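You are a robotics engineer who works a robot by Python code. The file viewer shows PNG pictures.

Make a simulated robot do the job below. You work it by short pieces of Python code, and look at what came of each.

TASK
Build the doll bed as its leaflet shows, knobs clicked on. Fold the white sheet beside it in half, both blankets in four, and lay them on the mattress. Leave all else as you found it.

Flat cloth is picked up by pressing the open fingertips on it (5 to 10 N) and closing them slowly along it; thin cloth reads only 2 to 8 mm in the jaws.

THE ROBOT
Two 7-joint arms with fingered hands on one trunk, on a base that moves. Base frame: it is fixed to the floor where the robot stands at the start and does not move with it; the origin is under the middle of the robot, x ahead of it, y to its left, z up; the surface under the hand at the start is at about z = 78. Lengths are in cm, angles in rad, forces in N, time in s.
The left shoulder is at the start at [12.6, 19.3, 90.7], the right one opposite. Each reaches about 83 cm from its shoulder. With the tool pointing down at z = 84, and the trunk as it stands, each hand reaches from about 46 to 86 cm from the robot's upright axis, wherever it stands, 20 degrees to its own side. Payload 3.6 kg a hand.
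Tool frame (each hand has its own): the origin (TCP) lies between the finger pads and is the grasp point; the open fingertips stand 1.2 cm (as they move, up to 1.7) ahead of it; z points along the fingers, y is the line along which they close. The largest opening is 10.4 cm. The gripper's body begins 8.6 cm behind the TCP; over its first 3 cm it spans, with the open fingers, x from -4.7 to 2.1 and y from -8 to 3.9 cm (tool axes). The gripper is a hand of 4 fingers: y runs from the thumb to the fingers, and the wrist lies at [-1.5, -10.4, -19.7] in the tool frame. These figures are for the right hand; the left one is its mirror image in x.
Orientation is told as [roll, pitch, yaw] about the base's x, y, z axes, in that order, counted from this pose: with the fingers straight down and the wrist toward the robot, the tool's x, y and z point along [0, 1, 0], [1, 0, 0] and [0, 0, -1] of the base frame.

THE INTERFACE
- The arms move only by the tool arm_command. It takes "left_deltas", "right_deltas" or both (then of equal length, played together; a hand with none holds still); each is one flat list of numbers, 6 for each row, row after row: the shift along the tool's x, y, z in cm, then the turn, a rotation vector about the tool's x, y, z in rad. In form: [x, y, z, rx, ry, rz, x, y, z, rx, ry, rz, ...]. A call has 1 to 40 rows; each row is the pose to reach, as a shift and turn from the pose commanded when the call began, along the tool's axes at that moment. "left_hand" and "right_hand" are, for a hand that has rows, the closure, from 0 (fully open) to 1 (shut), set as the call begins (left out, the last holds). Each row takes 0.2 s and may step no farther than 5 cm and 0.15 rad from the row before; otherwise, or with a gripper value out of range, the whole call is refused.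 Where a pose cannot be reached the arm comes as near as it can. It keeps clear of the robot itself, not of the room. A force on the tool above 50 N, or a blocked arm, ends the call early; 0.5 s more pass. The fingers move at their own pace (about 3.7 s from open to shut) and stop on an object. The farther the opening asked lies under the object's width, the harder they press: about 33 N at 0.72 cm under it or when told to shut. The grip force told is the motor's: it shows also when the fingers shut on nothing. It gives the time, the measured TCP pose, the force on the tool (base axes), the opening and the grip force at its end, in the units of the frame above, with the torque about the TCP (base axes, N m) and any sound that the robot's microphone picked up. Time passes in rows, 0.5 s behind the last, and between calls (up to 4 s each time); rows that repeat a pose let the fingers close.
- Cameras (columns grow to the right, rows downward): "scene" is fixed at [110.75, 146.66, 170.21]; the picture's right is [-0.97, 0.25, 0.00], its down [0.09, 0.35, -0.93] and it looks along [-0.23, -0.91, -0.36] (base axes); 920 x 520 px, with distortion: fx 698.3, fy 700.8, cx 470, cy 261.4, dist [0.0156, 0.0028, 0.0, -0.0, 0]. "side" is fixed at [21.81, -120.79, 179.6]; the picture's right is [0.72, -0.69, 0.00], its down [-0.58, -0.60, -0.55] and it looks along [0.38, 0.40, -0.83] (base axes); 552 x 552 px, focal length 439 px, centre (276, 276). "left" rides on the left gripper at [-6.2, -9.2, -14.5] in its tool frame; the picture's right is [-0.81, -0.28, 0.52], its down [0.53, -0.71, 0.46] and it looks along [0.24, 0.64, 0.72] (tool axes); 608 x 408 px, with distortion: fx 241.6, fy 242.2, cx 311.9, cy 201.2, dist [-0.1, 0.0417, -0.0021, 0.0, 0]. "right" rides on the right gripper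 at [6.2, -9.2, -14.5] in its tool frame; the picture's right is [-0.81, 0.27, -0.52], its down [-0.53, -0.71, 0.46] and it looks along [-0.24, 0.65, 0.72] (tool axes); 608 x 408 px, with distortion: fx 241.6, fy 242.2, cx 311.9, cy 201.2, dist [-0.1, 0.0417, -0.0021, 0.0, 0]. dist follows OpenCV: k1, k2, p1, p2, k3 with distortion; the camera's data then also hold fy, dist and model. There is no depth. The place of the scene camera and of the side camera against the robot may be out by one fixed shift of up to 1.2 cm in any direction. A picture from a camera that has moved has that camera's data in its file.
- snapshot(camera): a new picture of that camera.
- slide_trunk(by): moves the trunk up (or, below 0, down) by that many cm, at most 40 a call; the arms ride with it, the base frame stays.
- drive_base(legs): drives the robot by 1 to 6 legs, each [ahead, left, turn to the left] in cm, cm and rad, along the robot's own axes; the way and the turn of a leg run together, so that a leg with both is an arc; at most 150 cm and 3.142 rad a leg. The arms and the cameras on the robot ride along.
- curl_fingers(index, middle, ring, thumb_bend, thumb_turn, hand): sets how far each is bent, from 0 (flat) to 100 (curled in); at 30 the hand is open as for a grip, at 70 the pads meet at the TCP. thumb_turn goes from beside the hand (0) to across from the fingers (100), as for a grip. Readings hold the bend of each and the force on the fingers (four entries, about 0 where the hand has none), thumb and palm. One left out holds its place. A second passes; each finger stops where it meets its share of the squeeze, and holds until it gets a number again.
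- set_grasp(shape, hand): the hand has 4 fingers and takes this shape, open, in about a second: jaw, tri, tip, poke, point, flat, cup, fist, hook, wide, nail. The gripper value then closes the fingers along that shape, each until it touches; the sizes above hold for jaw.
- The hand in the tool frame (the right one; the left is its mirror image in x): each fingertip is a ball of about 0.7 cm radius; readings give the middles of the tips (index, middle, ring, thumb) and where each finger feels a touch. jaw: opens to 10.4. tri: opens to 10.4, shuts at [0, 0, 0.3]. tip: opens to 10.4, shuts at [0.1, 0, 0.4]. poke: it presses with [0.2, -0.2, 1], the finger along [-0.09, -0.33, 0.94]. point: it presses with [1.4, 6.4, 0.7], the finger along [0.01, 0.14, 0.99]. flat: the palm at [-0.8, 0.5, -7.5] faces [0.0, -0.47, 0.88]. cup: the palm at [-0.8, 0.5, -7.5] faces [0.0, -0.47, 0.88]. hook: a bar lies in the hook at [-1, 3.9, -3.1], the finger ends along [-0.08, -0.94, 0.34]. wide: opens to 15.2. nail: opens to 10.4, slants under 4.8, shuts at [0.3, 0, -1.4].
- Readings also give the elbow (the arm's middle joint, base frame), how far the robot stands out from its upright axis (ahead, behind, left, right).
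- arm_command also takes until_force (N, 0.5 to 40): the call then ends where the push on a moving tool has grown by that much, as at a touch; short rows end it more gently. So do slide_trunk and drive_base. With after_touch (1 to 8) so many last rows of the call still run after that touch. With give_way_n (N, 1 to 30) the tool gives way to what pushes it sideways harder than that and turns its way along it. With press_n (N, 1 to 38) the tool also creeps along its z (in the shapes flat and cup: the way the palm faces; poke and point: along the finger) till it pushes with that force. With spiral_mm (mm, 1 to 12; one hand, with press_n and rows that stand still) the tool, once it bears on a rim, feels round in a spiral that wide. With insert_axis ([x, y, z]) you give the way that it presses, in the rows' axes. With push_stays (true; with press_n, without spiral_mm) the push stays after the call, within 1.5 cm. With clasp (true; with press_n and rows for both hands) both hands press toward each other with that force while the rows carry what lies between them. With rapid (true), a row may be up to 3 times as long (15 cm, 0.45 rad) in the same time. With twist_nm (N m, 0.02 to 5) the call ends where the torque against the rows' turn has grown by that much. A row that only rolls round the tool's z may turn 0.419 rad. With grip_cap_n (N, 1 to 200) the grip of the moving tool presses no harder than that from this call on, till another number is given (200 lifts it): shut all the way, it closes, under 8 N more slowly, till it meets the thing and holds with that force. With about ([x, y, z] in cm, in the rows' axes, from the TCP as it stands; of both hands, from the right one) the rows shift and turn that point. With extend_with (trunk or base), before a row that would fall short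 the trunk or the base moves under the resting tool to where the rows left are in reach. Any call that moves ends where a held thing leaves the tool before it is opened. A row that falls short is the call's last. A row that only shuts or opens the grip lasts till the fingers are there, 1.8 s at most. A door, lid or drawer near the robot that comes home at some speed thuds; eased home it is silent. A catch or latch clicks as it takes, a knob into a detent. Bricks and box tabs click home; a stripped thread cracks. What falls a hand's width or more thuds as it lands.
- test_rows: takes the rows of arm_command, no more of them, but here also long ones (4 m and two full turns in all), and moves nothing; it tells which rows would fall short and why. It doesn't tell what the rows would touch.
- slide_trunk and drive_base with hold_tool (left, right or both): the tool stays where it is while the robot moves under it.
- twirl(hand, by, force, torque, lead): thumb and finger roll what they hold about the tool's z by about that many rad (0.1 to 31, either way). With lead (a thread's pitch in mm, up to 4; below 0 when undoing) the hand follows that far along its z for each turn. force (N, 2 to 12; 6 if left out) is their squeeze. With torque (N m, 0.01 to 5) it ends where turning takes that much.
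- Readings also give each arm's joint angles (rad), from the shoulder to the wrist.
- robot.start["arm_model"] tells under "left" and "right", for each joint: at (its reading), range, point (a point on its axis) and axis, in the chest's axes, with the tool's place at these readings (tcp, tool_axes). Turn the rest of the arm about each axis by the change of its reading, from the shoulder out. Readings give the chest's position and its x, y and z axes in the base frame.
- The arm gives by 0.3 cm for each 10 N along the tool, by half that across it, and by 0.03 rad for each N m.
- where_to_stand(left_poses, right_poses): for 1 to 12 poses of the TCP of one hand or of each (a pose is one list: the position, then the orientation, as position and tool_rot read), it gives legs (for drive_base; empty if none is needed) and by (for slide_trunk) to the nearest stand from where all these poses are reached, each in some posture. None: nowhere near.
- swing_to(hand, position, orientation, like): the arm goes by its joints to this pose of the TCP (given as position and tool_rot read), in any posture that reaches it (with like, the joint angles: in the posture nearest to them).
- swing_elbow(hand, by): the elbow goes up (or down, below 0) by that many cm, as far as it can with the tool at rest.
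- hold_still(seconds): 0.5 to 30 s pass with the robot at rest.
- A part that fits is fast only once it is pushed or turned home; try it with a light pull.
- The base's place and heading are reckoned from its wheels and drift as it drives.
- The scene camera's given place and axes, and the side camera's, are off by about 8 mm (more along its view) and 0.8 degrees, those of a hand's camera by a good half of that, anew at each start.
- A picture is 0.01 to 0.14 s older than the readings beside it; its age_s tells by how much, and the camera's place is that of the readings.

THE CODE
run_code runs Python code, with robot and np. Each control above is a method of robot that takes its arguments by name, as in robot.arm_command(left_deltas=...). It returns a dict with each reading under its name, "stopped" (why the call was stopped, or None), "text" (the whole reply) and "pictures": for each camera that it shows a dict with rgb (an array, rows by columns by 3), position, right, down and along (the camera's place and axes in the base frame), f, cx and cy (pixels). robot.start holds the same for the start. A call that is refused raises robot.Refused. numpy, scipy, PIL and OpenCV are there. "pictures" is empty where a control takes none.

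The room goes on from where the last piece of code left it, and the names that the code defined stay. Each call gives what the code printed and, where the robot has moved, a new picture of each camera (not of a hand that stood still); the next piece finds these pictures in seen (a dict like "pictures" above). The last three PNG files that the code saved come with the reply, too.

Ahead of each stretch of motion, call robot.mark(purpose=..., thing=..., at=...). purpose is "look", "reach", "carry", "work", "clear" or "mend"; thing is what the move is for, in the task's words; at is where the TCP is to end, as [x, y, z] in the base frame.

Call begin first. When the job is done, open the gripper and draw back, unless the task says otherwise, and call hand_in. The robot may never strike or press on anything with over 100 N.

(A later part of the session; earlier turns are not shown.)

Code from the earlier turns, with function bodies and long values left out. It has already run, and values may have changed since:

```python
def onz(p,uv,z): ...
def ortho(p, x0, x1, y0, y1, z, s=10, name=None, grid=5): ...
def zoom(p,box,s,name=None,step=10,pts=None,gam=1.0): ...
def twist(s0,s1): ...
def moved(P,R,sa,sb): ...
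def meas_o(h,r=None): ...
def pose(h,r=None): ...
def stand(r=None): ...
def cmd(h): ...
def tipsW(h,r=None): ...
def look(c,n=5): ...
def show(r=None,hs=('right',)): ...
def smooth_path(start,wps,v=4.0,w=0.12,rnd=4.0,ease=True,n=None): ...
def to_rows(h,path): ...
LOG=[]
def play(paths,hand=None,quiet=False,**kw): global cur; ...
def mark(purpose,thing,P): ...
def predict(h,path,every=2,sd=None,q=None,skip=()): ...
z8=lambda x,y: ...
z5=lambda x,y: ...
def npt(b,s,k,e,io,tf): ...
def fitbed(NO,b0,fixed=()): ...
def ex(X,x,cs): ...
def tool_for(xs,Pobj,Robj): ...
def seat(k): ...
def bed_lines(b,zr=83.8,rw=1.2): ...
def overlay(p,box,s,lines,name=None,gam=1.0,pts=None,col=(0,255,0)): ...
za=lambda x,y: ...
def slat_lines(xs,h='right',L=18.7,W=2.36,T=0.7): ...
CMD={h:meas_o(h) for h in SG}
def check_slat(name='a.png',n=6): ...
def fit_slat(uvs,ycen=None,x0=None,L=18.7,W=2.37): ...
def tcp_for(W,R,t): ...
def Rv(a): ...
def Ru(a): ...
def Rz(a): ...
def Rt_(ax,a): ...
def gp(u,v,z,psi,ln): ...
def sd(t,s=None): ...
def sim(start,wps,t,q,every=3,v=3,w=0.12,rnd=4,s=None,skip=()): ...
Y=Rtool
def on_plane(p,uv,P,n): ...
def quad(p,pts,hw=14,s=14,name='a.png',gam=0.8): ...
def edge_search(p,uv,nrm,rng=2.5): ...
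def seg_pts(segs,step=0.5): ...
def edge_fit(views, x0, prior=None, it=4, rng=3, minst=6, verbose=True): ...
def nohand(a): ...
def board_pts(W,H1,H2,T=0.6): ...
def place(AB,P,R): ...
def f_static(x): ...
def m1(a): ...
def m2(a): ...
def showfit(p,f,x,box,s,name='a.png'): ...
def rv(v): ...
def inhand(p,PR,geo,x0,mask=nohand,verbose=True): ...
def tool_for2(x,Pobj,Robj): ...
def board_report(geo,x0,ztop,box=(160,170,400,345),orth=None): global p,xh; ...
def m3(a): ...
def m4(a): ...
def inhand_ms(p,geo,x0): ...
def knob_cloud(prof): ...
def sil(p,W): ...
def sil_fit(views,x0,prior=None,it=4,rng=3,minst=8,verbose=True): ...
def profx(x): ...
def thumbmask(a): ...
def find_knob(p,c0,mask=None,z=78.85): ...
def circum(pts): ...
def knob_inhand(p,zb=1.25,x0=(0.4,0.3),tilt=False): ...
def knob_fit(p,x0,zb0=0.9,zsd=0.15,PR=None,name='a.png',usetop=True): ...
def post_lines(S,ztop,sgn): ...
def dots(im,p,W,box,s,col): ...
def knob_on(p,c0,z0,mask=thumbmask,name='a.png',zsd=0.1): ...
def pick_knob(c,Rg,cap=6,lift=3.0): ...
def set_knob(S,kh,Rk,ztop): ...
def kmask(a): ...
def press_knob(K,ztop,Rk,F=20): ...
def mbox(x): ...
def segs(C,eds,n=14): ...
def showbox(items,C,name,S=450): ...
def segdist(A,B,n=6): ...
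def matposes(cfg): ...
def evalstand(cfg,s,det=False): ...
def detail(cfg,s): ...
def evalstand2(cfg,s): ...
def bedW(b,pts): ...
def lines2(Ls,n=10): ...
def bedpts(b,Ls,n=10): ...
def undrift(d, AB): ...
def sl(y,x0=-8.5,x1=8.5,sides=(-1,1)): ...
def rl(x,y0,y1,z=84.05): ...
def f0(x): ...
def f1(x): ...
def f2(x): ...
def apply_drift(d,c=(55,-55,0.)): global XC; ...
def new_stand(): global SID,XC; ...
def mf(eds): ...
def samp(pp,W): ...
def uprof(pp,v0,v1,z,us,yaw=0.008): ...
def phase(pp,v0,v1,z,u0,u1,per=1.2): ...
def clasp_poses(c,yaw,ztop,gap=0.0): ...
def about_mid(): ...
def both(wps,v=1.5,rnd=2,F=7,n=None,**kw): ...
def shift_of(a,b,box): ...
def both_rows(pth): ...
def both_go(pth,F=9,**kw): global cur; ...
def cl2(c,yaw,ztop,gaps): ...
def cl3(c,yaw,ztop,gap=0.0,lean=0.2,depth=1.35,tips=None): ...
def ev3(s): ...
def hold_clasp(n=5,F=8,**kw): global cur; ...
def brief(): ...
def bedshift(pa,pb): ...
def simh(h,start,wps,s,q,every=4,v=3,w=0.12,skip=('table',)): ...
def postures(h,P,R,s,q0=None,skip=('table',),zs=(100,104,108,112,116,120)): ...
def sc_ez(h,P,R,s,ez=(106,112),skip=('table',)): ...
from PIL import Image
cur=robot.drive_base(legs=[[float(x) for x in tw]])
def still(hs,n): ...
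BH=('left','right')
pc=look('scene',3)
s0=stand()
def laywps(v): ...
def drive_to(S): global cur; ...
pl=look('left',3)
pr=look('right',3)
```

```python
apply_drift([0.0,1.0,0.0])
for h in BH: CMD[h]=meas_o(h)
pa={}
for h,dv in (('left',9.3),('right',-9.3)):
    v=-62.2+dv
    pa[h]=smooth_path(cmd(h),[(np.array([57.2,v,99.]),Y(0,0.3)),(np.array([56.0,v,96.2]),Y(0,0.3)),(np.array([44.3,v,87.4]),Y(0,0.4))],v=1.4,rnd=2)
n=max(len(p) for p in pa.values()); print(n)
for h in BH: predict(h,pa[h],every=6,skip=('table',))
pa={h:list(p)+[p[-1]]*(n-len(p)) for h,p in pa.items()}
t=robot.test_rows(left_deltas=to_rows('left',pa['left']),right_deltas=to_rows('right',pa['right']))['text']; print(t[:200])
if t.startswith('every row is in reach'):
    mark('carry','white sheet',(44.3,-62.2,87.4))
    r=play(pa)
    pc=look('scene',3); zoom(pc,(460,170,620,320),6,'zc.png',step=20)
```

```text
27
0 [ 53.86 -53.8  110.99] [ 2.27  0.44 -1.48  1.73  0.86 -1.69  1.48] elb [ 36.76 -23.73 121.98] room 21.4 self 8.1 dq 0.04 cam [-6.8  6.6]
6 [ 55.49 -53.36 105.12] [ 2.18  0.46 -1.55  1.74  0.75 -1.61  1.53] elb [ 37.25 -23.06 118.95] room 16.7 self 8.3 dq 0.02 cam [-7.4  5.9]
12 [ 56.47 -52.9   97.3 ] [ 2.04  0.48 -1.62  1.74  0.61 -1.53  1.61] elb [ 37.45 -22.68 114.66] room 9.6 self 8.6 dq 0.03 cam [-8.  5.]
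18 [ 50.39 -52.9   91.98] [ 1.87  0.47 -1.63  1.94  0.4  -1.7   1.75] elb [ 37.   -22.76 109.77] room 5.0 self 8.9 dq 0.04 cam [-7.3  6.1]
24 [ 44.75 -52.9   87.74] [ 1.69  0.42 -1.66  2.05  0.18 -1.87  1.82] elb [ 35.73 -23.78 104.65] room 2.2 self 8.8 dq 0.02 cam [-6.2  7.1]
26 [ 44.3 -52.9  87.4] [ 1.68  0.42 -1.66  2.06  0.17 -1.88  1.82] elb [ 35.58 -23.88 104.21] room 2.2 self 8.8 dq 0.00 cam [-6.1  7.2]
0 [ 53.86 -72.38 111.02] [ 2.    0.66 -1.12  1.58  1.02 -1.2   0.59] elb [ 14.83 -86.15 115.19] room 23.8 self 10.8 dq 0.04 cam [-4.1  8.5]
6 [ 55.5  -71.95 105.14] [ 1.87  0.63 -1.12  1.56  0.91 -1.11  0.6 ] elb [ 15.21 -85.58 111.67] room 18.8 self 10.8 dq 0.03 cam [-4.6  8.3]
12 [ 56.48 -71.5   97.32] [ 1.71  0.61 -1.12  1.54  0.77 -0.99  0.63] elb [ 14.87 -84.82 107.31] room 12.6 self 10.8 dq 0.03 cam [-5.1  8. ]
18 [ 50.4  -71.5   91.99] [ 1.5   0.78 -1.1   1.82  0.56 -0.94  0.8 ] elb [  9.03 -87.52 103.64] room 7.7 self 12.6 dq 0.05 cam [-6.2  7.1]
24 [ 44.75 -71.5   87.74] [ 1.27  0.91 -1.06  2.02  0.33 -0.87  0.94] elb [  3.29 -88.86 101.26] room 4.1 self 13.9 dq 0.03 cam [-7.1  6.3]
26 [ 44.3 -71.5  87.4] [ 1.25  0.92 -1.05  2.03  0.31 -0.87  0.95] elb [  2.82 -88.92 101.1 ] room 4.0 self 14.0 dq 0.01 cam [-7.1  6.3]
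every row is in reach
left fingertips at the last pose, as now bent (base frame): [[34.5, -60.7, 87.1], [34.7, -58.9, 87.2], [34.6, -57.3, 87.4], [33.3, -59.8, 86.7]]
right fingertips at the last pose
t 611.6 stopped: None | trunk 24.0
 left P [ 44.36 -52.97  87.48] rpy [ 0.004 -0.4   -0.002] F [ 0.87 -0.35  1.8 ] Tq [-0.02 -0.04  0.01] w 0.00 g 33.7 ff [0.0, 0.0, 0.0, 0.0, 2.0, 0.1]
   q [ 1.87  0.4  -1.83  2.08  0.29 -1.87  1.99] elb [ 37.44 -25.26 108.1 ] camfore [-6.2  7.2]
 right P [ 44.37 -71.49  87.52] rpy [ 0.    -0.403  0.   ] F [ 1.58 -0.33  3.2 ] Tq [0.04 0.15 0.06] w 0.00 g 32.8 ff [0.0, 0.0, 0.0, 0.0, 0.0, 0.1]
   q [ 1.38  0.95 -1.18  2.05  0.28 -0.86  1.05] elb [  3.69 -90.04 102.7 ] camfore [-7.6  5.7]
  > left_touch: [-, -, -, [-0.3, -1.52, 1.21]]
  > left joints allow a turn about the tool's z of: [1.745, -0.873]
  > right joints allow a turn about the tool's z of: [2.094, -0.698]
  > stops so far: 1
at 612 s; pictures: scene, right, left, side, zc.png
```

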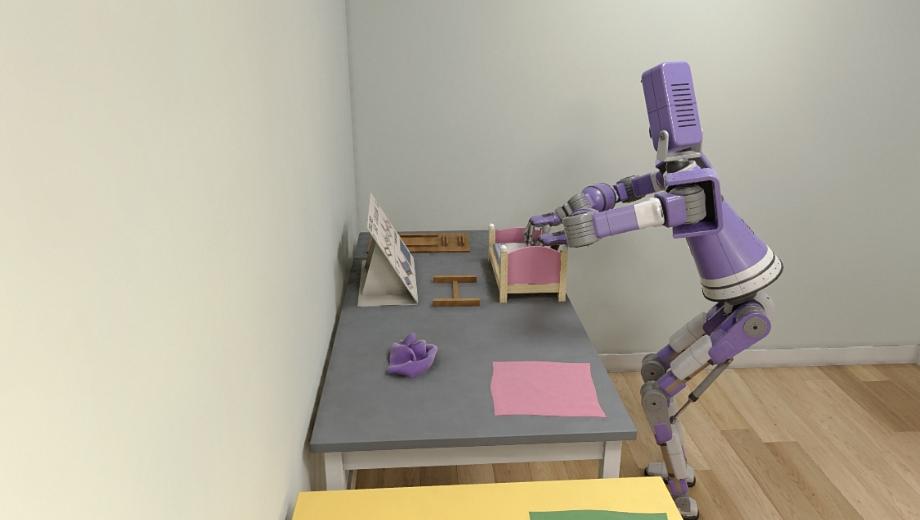

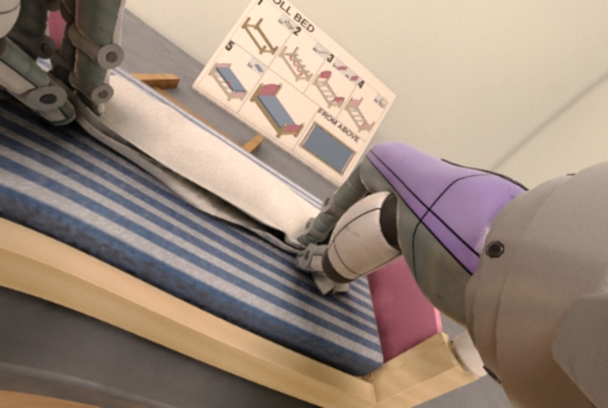

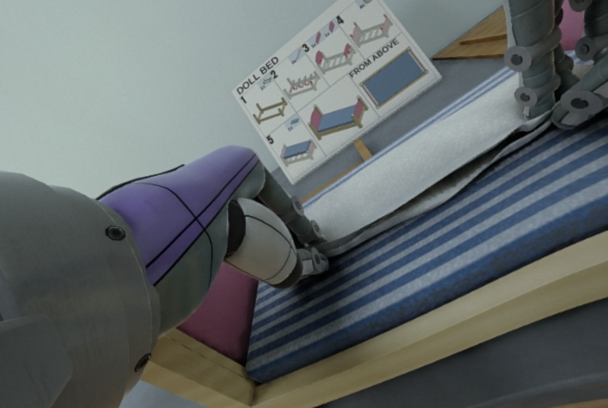

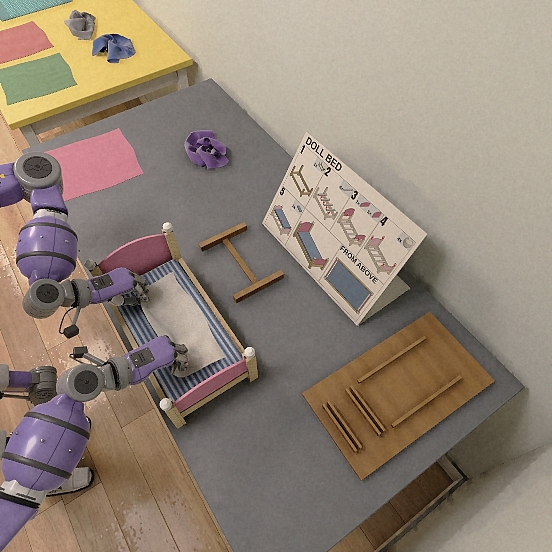

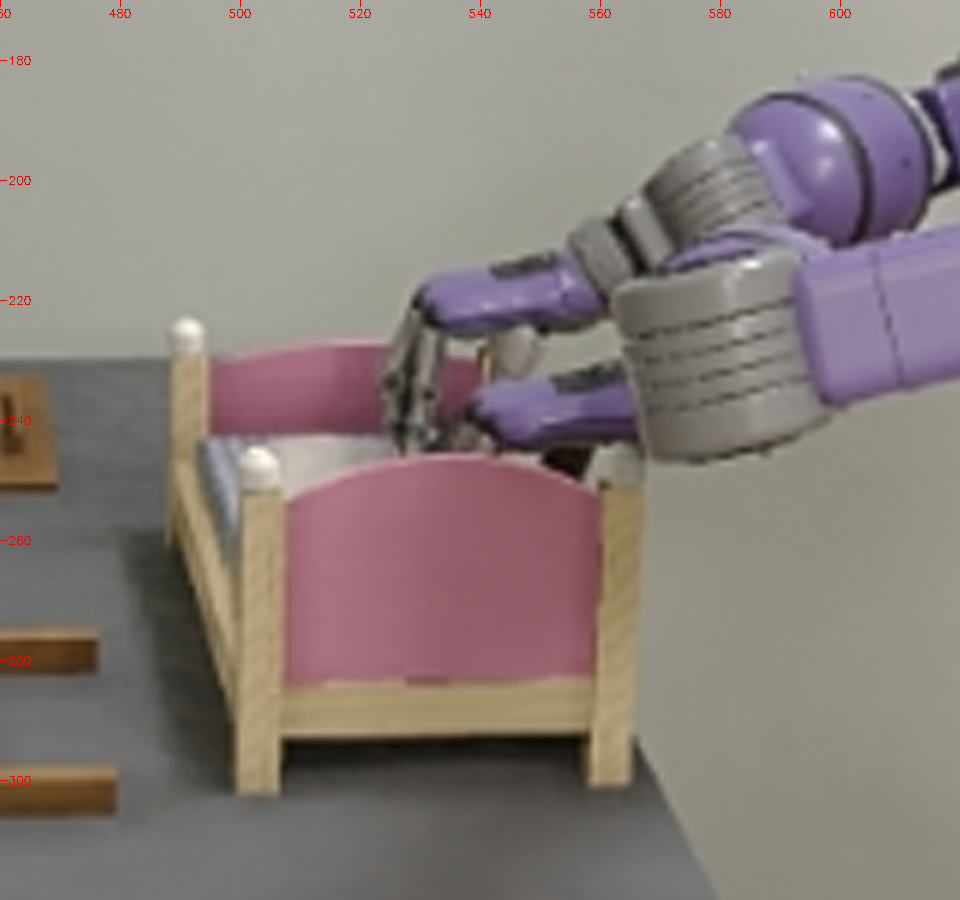

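```python
pl=look('left',3); pr=look('right',3); ps=look('side',5)
zoom(pl,(260,40,608,310),3,'zl.png',step=50,gam=0.8)
zoom(pr,(20,40,368,310),3,'zr.png',step=50)
ortho(ps,32,62,-85,-38,86.0,s=20,name='os.png',grid=2.5)
```

```text
at 612 s; pictures: zl.png, zr.png, os.png
```

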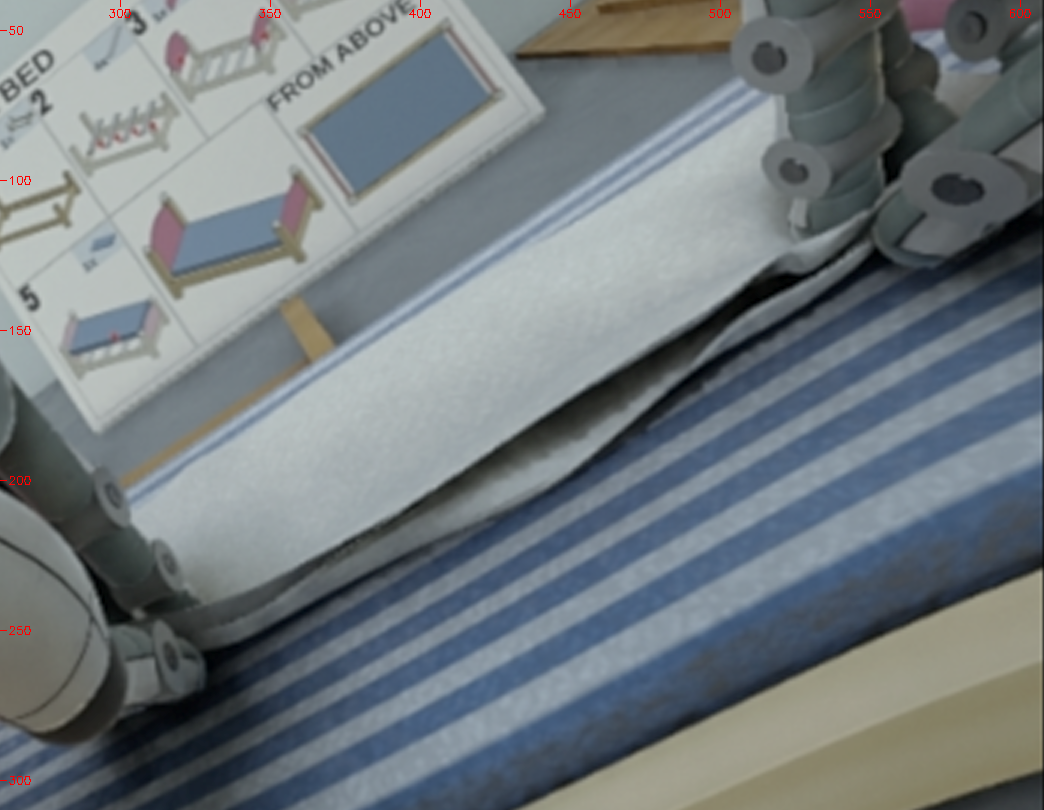

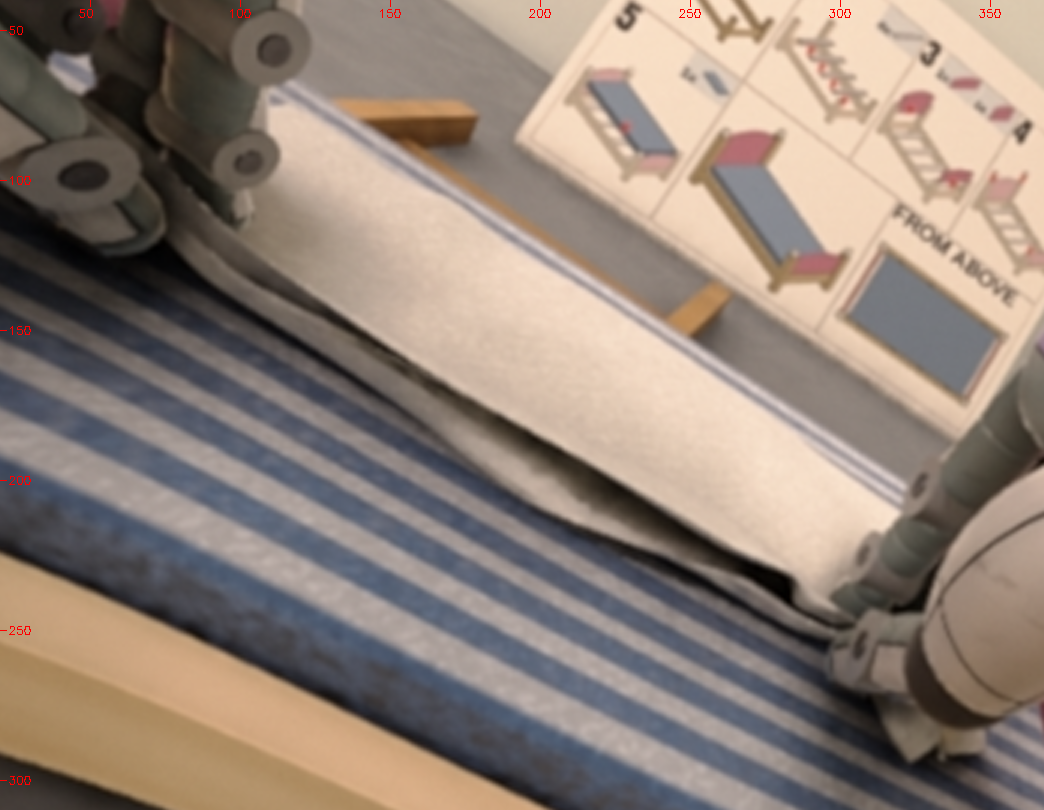

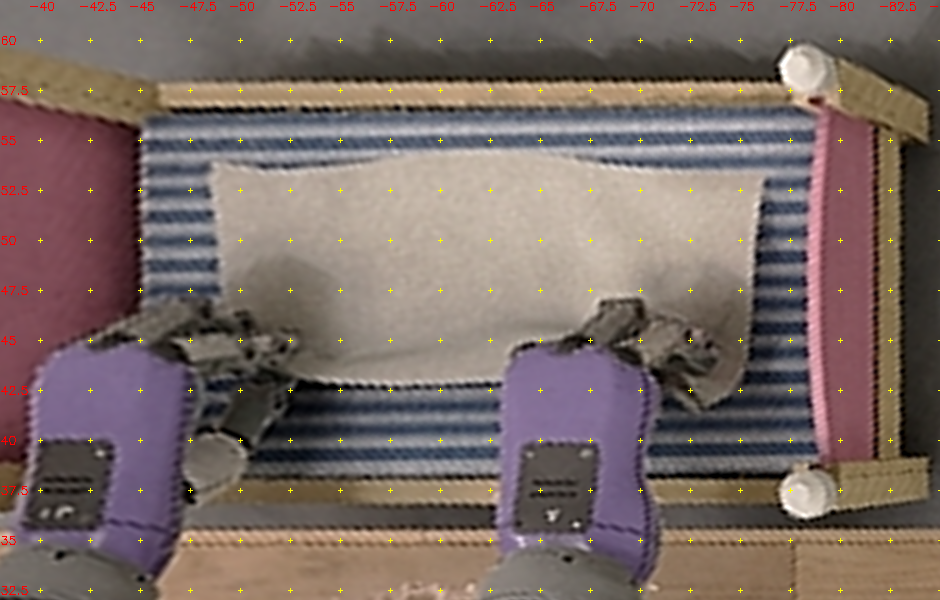

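```python
for h in BH: CMD[h]=meas_o(h)
pa={}
for h in BH:
    P,R=pose(h)
    a=[(P+np.array([-0.15,0,0.13])*k,R) for k in range(1,10)]
    b=smooth_path(a[-1],[(a[-1][0]+[-1.5,0,3.0],R),(np.array([42.5,P[1],96.]),Y(0,0.25))],v=1.5,rnd=2)
    pa[h]=a+b
mark('clear','white sheet',(42.5,-62.2,96))
r=play(pa,{'left':0.5,'right':0.5})
ps=look('side',5); ortho(ps,32,62,-85,-38,86.0,s=20,name='os.png',grid=2.5)
```

```text
t 616.1 stopped: None | trunk 24.0
 left P [ 42.45 -52.91  95.92] rpy [-0.003 -0.255  0.   ] F [-0.33  0.15 -0.4 ] Tq [-0.04 -0.07 -0.01] w 5.28 g 0.0 ff [0.0, 0.1, 0.0, 0.0, 0.0, 0.0]
   q [ 2.13  0.43 -1.71  2.18  0.73 -1.86  1.98] elb [ 38.16 -24.73 115.9 ] camfore [-6.2  7.2]
 right P [ 42.45 -71.39  95.89] rpy [-0.    -0.246 -0.002] F [ 0.13 -0.18  1.  ] Tq [0.03 0.12 0.03] w 5.31 g 0.0 ff [0.1, 0.1, 0.0, 0.0, 0.0, 0.0]
   q [ 1.66  0.97 -1.15  2.14  0.74 -1.13  0.89] elb [  5.5  -91.15 107.9 ] camfore [-6.4  7. ]
  > left joints allow a turn about the tool's z of: [4.712, -1.047]
  > right joints allow a turn about the tool's z of: [2.094, -3.665]
  > stops so far: 1
at 616 s; pictures: scene, right, left, side, os.png
```

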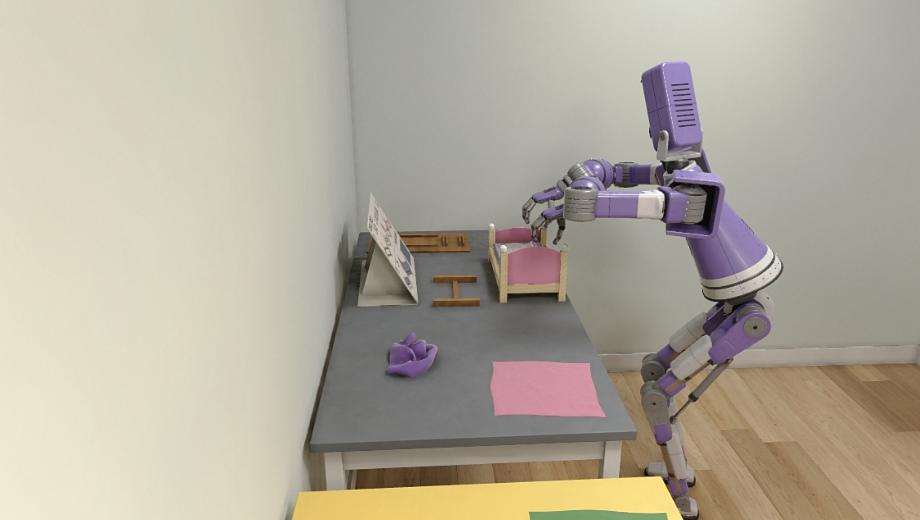

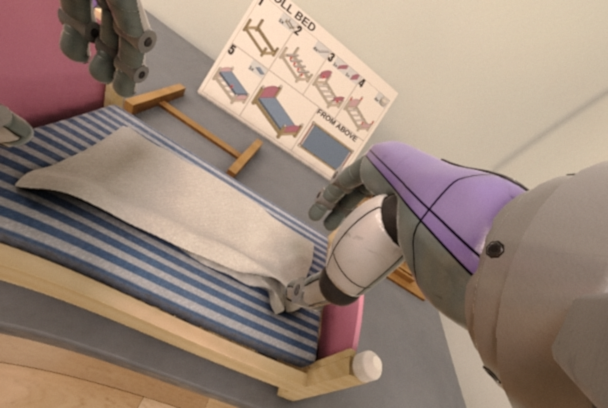

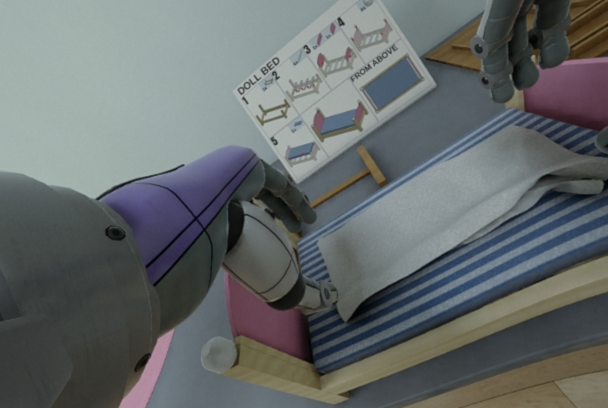

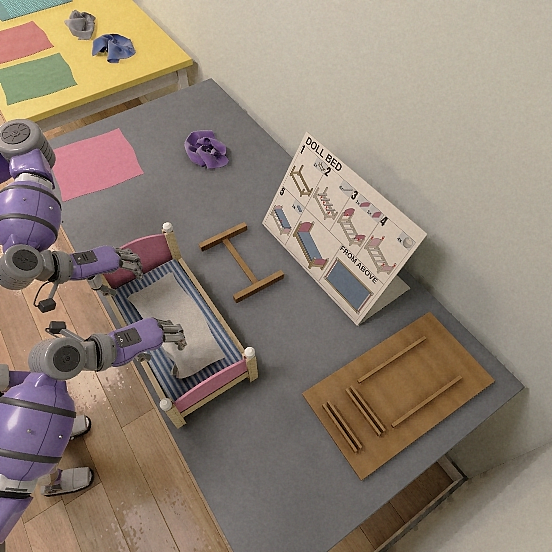

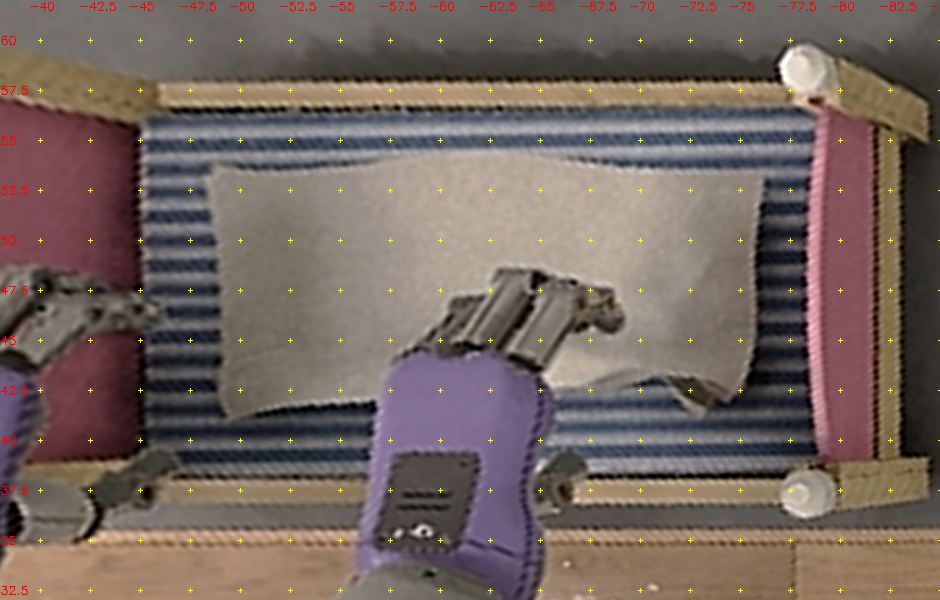

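```python
pl=look('left',5); pr=look('right',5)
zoom(pl,(300,100,608,340),3.6,'zl.png',step=50,gam=0.75)
zoom(pr,(0,110,340,330),3.3,'zr.png',step=50)
a=ortho(pl,35,60,-82,-42,86.0,s=22,grid=2.5); b=ortho(pr,35,60,-82,-42,86.0,s=22,grid=2.5)
Image.fromarray(np.vstack([a,b])).save('olr.png')
```

```text
at 616 s; pictures: zl.png, zr.png, olr.png
```

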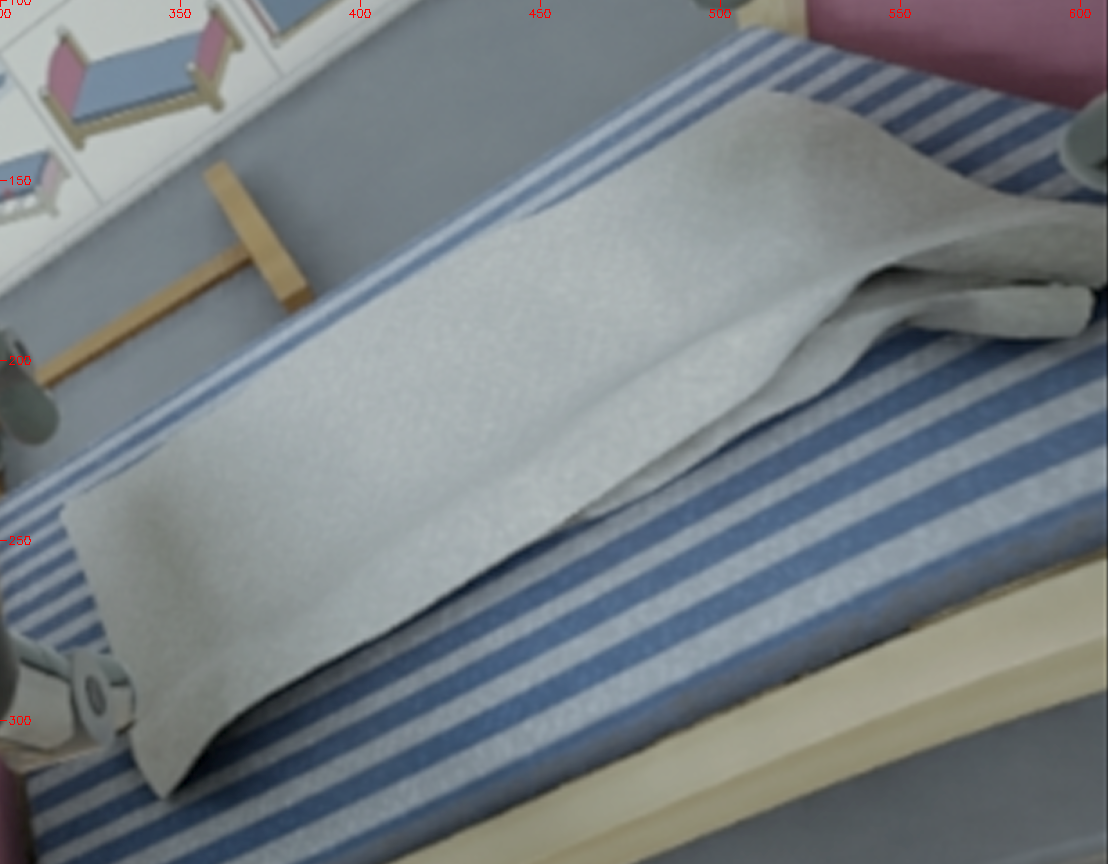

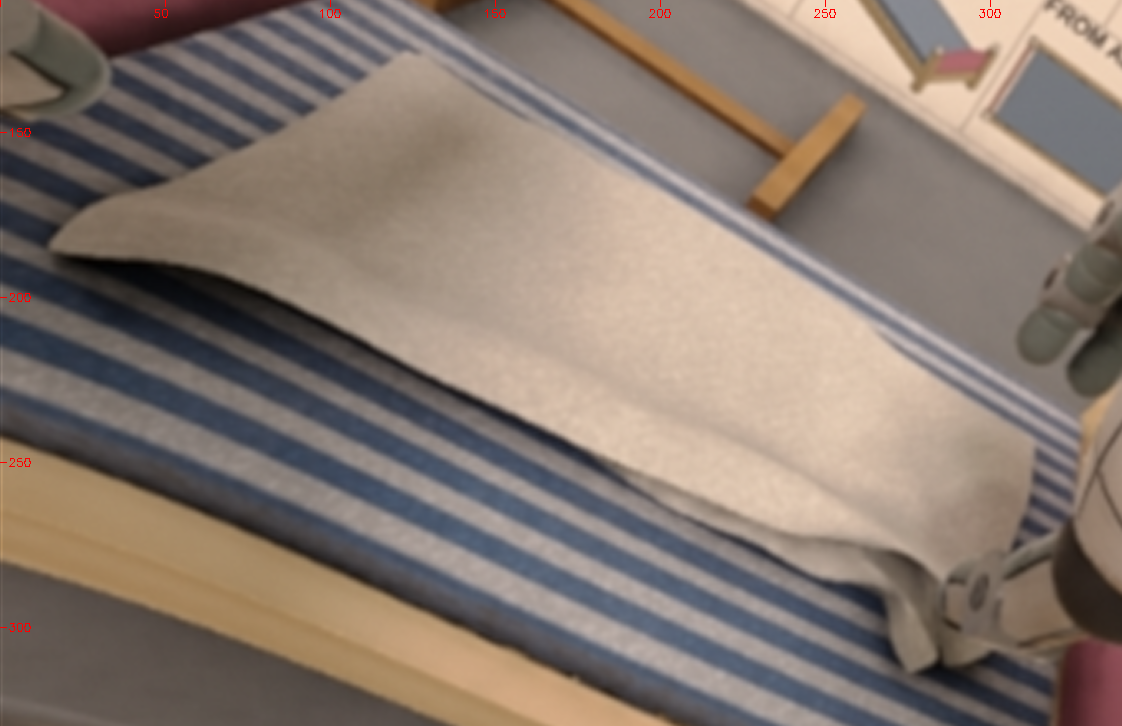

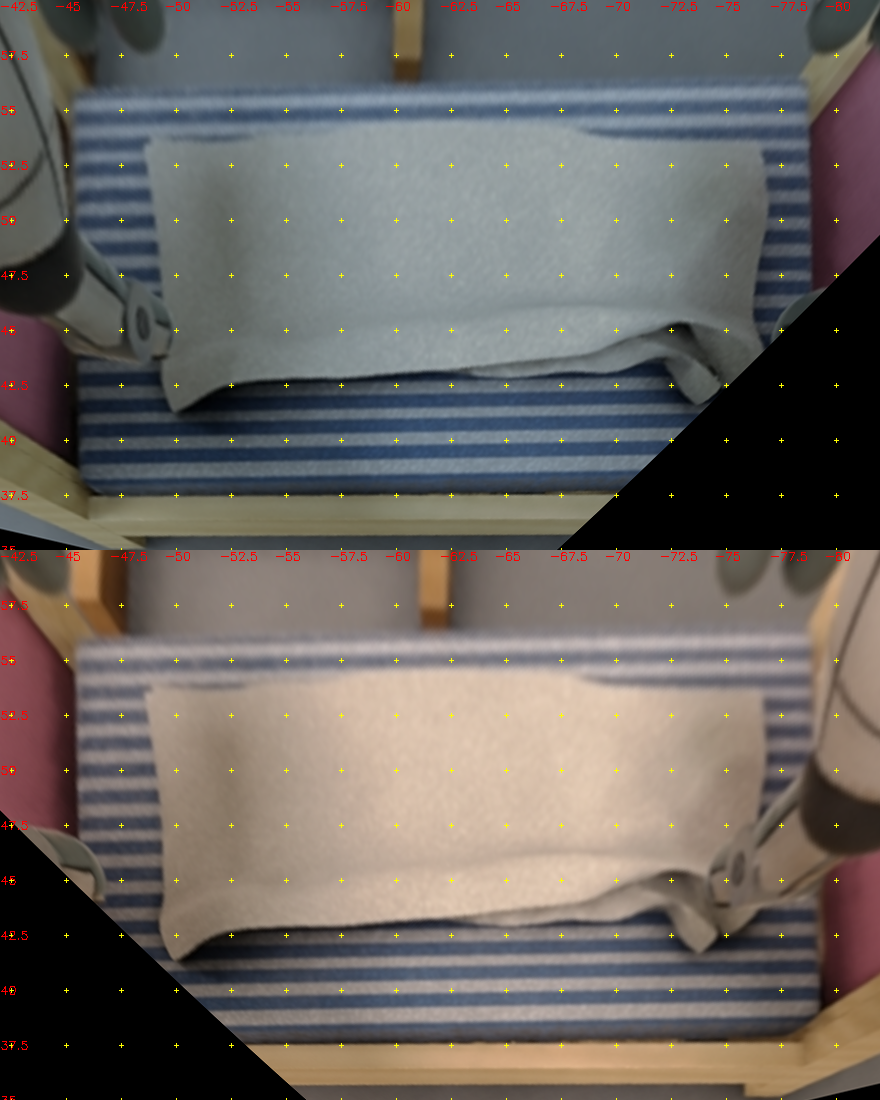

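```python
for h in BH: CMD[h]=meas_o(h)
G={'left':np.array([50.7,-53.0,88.0]),'right':np.array([50.65,-71.7,88.0])}
pa={h:smooth_path(cmd(h),[(G[h]+[0,0,3.0],Y(0)),(G[h],Y(0))],v=2.0,rnd=3,n=9) for h in BH}
for h in BH: predict(h,pa[h],every=4,skip=('table','bed'))
def tst(pa):
    n=max(len(p) for p in pa.values())
    t=robot.test_rows(**{h+'_deltas':to_rows(h,list(p)+[p[-1]]*(n-len(p))) for h,p in pa.items()})['text']
    ok=t.startswith('every row is in reach')
    if not ok: print(t[:1200])
    return ok
if tst(pa):
    mark('mend','white sheet',(50.7,-62.3,87.2))
    r=play(pa,{'left':0.67,'right':0.67},quiet=True)
    r=play(still(BH,6),press_n=6)
    for h in G: print(h,np.round(tipsW(h),2))
```

```text
0 [ 42.91 -52.91  95.65] [ 2.1   0.43 -1.72  2.13  0.73 -1.82  1.96] elb [ 37.53 -24.27 116.11] room 7.9 self 7.9 dq 0.05 cam [-6.5  6.9]
4 [ 48.6  -52.98  92.25] [ 2.01  0.48 -1.65  1.86  0.81 -1.58  1.71] elb [ 37.42 -22.63 113.8 ] room 6.9 self 8.7 dq 0.08 cam [-7.9  5.2]
8 [ 50.7 -53.   88. ] [ 1.93  0.47 -1.65  1.72  0.8  -1.48  1.64] elb [ 37.26 -22.95 111.41] room 4.7 self 8.7 dq 0.01 cam [-8.3  4.5]
0 [ 42.9  -71.41  95.62] [ 1.62  0.96 -1.15  2.09  0.76 -1.12  0.86] elb [  5.7  -90.55 107.86] room 11.2 self 14.4 dq 0.05 cam [-6.2  7.1]
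4 [ 48.57 -71.62  92.24] [ 1.69  0.73 -1.2   1.71  0.91 -1.15  0.67] elb [ 11.9  -87.17 107.38] room 9.7 self 12.1 dq 0.11 cam [-4.9  8.1]
8 [ 50.65 -71.7   88.  ] [ 1.66  0.64 -1.22  1.53  0.91 -1.11  0.59] elb [ 13.89 -85.13 105.83] room 7.5 self 11.1 dq 0.01 cam [-4.5  8.3]
t 620.0 stopped: None | trunk 24.0
 left P [ 50.9  -53.06  87.04] rpy [-0.002 -0.005  0.002] F [ 2.63 -0.55  6.9 ] Tq [-0.04 -0.24 -0.02] w 3.57 g 0.0 ff [0.1, 0.0, 0.0, 0.0, 0.0, 0.0]
   q [ 1.98  0.48 -1.7   1.74  0.79 -1.46  1.68] elb [ 37.88 -23.05 111.5 ] camfore [-8.5  4.3]
 right P [ 50.66 -71.7   87.11] rpy [ 0.004 -0.003  0.002] F [0.59 0.1  1.2 ] Tq [-0.01  0.12 -0.02] w 3.36 g 0.0 ff [0.0, 0.1, 0.0, 0.0, 0.0, 0.0]
   q [ 1.69  0.64 -1.25  1.55  0.9  -1.09  0.61] elb [ 14.01 -85.67 105.7 ] camfore [-4.7  8.2]
  > left_mean force: [0.52, -0.07, 2.63]
  > right_mean force: [0.62, -0.18, 0.89]
  > left joints allow a turn about the tool's z of: [2.793, -1.92]
  > right joints allow a turn about the tool's z of: [1.396, -1.396]
  > stops so far: 1
left [[ 53.47 -53.66  86.64]
 [ 53.36 -52.04  86.66]
 [ 53.39 -50.39  86.96]
 [ 48.4  -53.06  86.75]]
right [[ 53.04 -71.08  86.72]
 [ 53.08 -72.72  86.8 ]
 [ 53.13 -74.48  87.06]
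 [ 48.22 -71.68  86.75]]
at 620 s; pictures: scene, right, left, side
```

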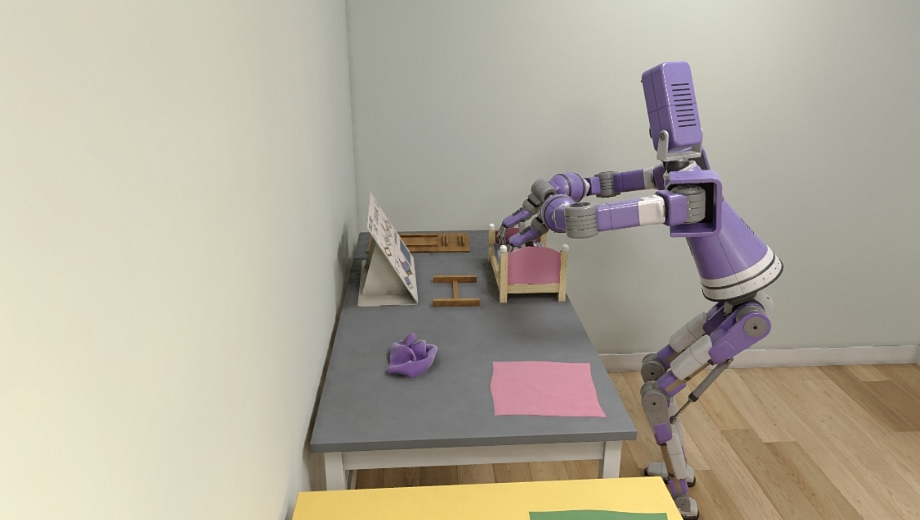

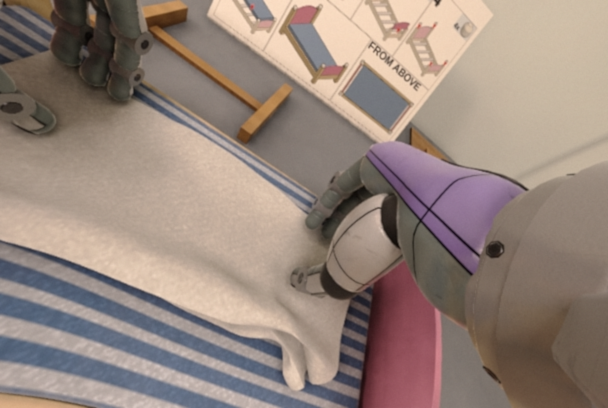

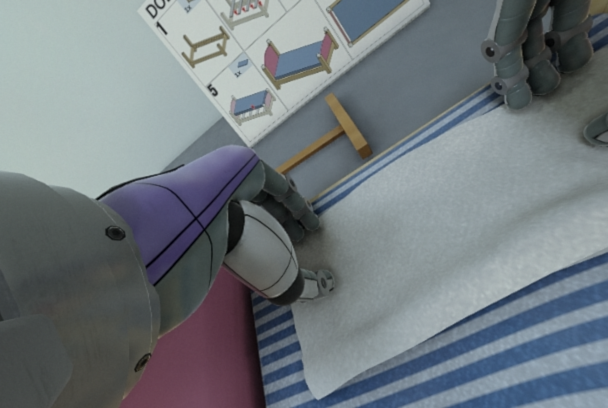

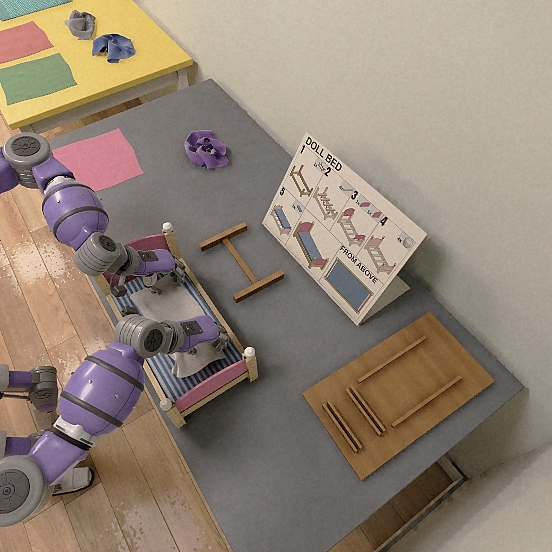

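```python
r=play(still(BH,3),press_n=6,quiet=True)
print(cur['left_force'],cur['right_force'])
if min(cur['left_force'][2],cur['right_force'][2])>3.5:
    r=play(still(BH,7),{'left':1,'right':1},press_n=6)
    for h in G: print(h,np.round(tipsW(h),2))
    pl=look('left',3); pr=look('right',3)
    zoom(pl,(260,40,608,408),2.8,'zl.png',step=50,gam=0.75)
    zoom(pr,(0,40,380,408),2.8,'zr.png',step=50)
```

```text
[1.8, -1.3, 6.6] [1.5, -1.4, 5.4]
t 627.1 stopped: None | trunk 24.0
 left P [ 50.81 -53.08  87.1 ] rpy [-0.003 -0.002  0.002] F [ 2.29 -0.92  5.8 ] Tq [-0.07 -0.1   0.02] w 0.00 g 33.2 ff [0.0, 0.0, 0.0, 0.0, 0.1, 0.1]
   q [ 1.97  0.48 -1.69  1.74  0.79 -1.46  1.68] elb [ 37.88 -23.05 111.5 ] camfore [-8.4  4.3]
 right P [ 50.75 -71.82  87.09] rpy [ 0.002 -0.007  0.   ] F [ 1.94 -2.4   6.  ] Tq [-0.01  0.06  0.03] w 0.00 g 32.9 ff [0.1, 0.0, 0.0, 0.0, 0.0, 0.0]
   q [ 1.69  0.64 -1.24  1.55  0.9  -1.09  0.61] elb [ 14.01 -85.67 105.6 ] camfore [-4.7  8.2]
  > left_mean force: [1.94, -1.56, 6.54]
  > right_mean force: [1.43, -1.46, 5.79]
  > left joints allow a turn about the tool's z of: [2.793, -1.92]
  > right joints allow a turn about the tool's z of: [1.396, -1.396]
  > stops so far: 1
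left [[ 51.57 -53.74  86.61]
 [ 50.14 -52.04  87.39]
 [ 50.8  -50.31  87.12]
 [ 51.67 -53.1   87.33]]
right [[ 50.88 -71.13  86.66]
 [ 51.12 -72.91  86.85]
 [ 50.63 -74.58  87.17]
 [ 50.22 -71.96  86.93]]
at 630 s; pictures: scene, right, left, side, zl.png, zr.png
```

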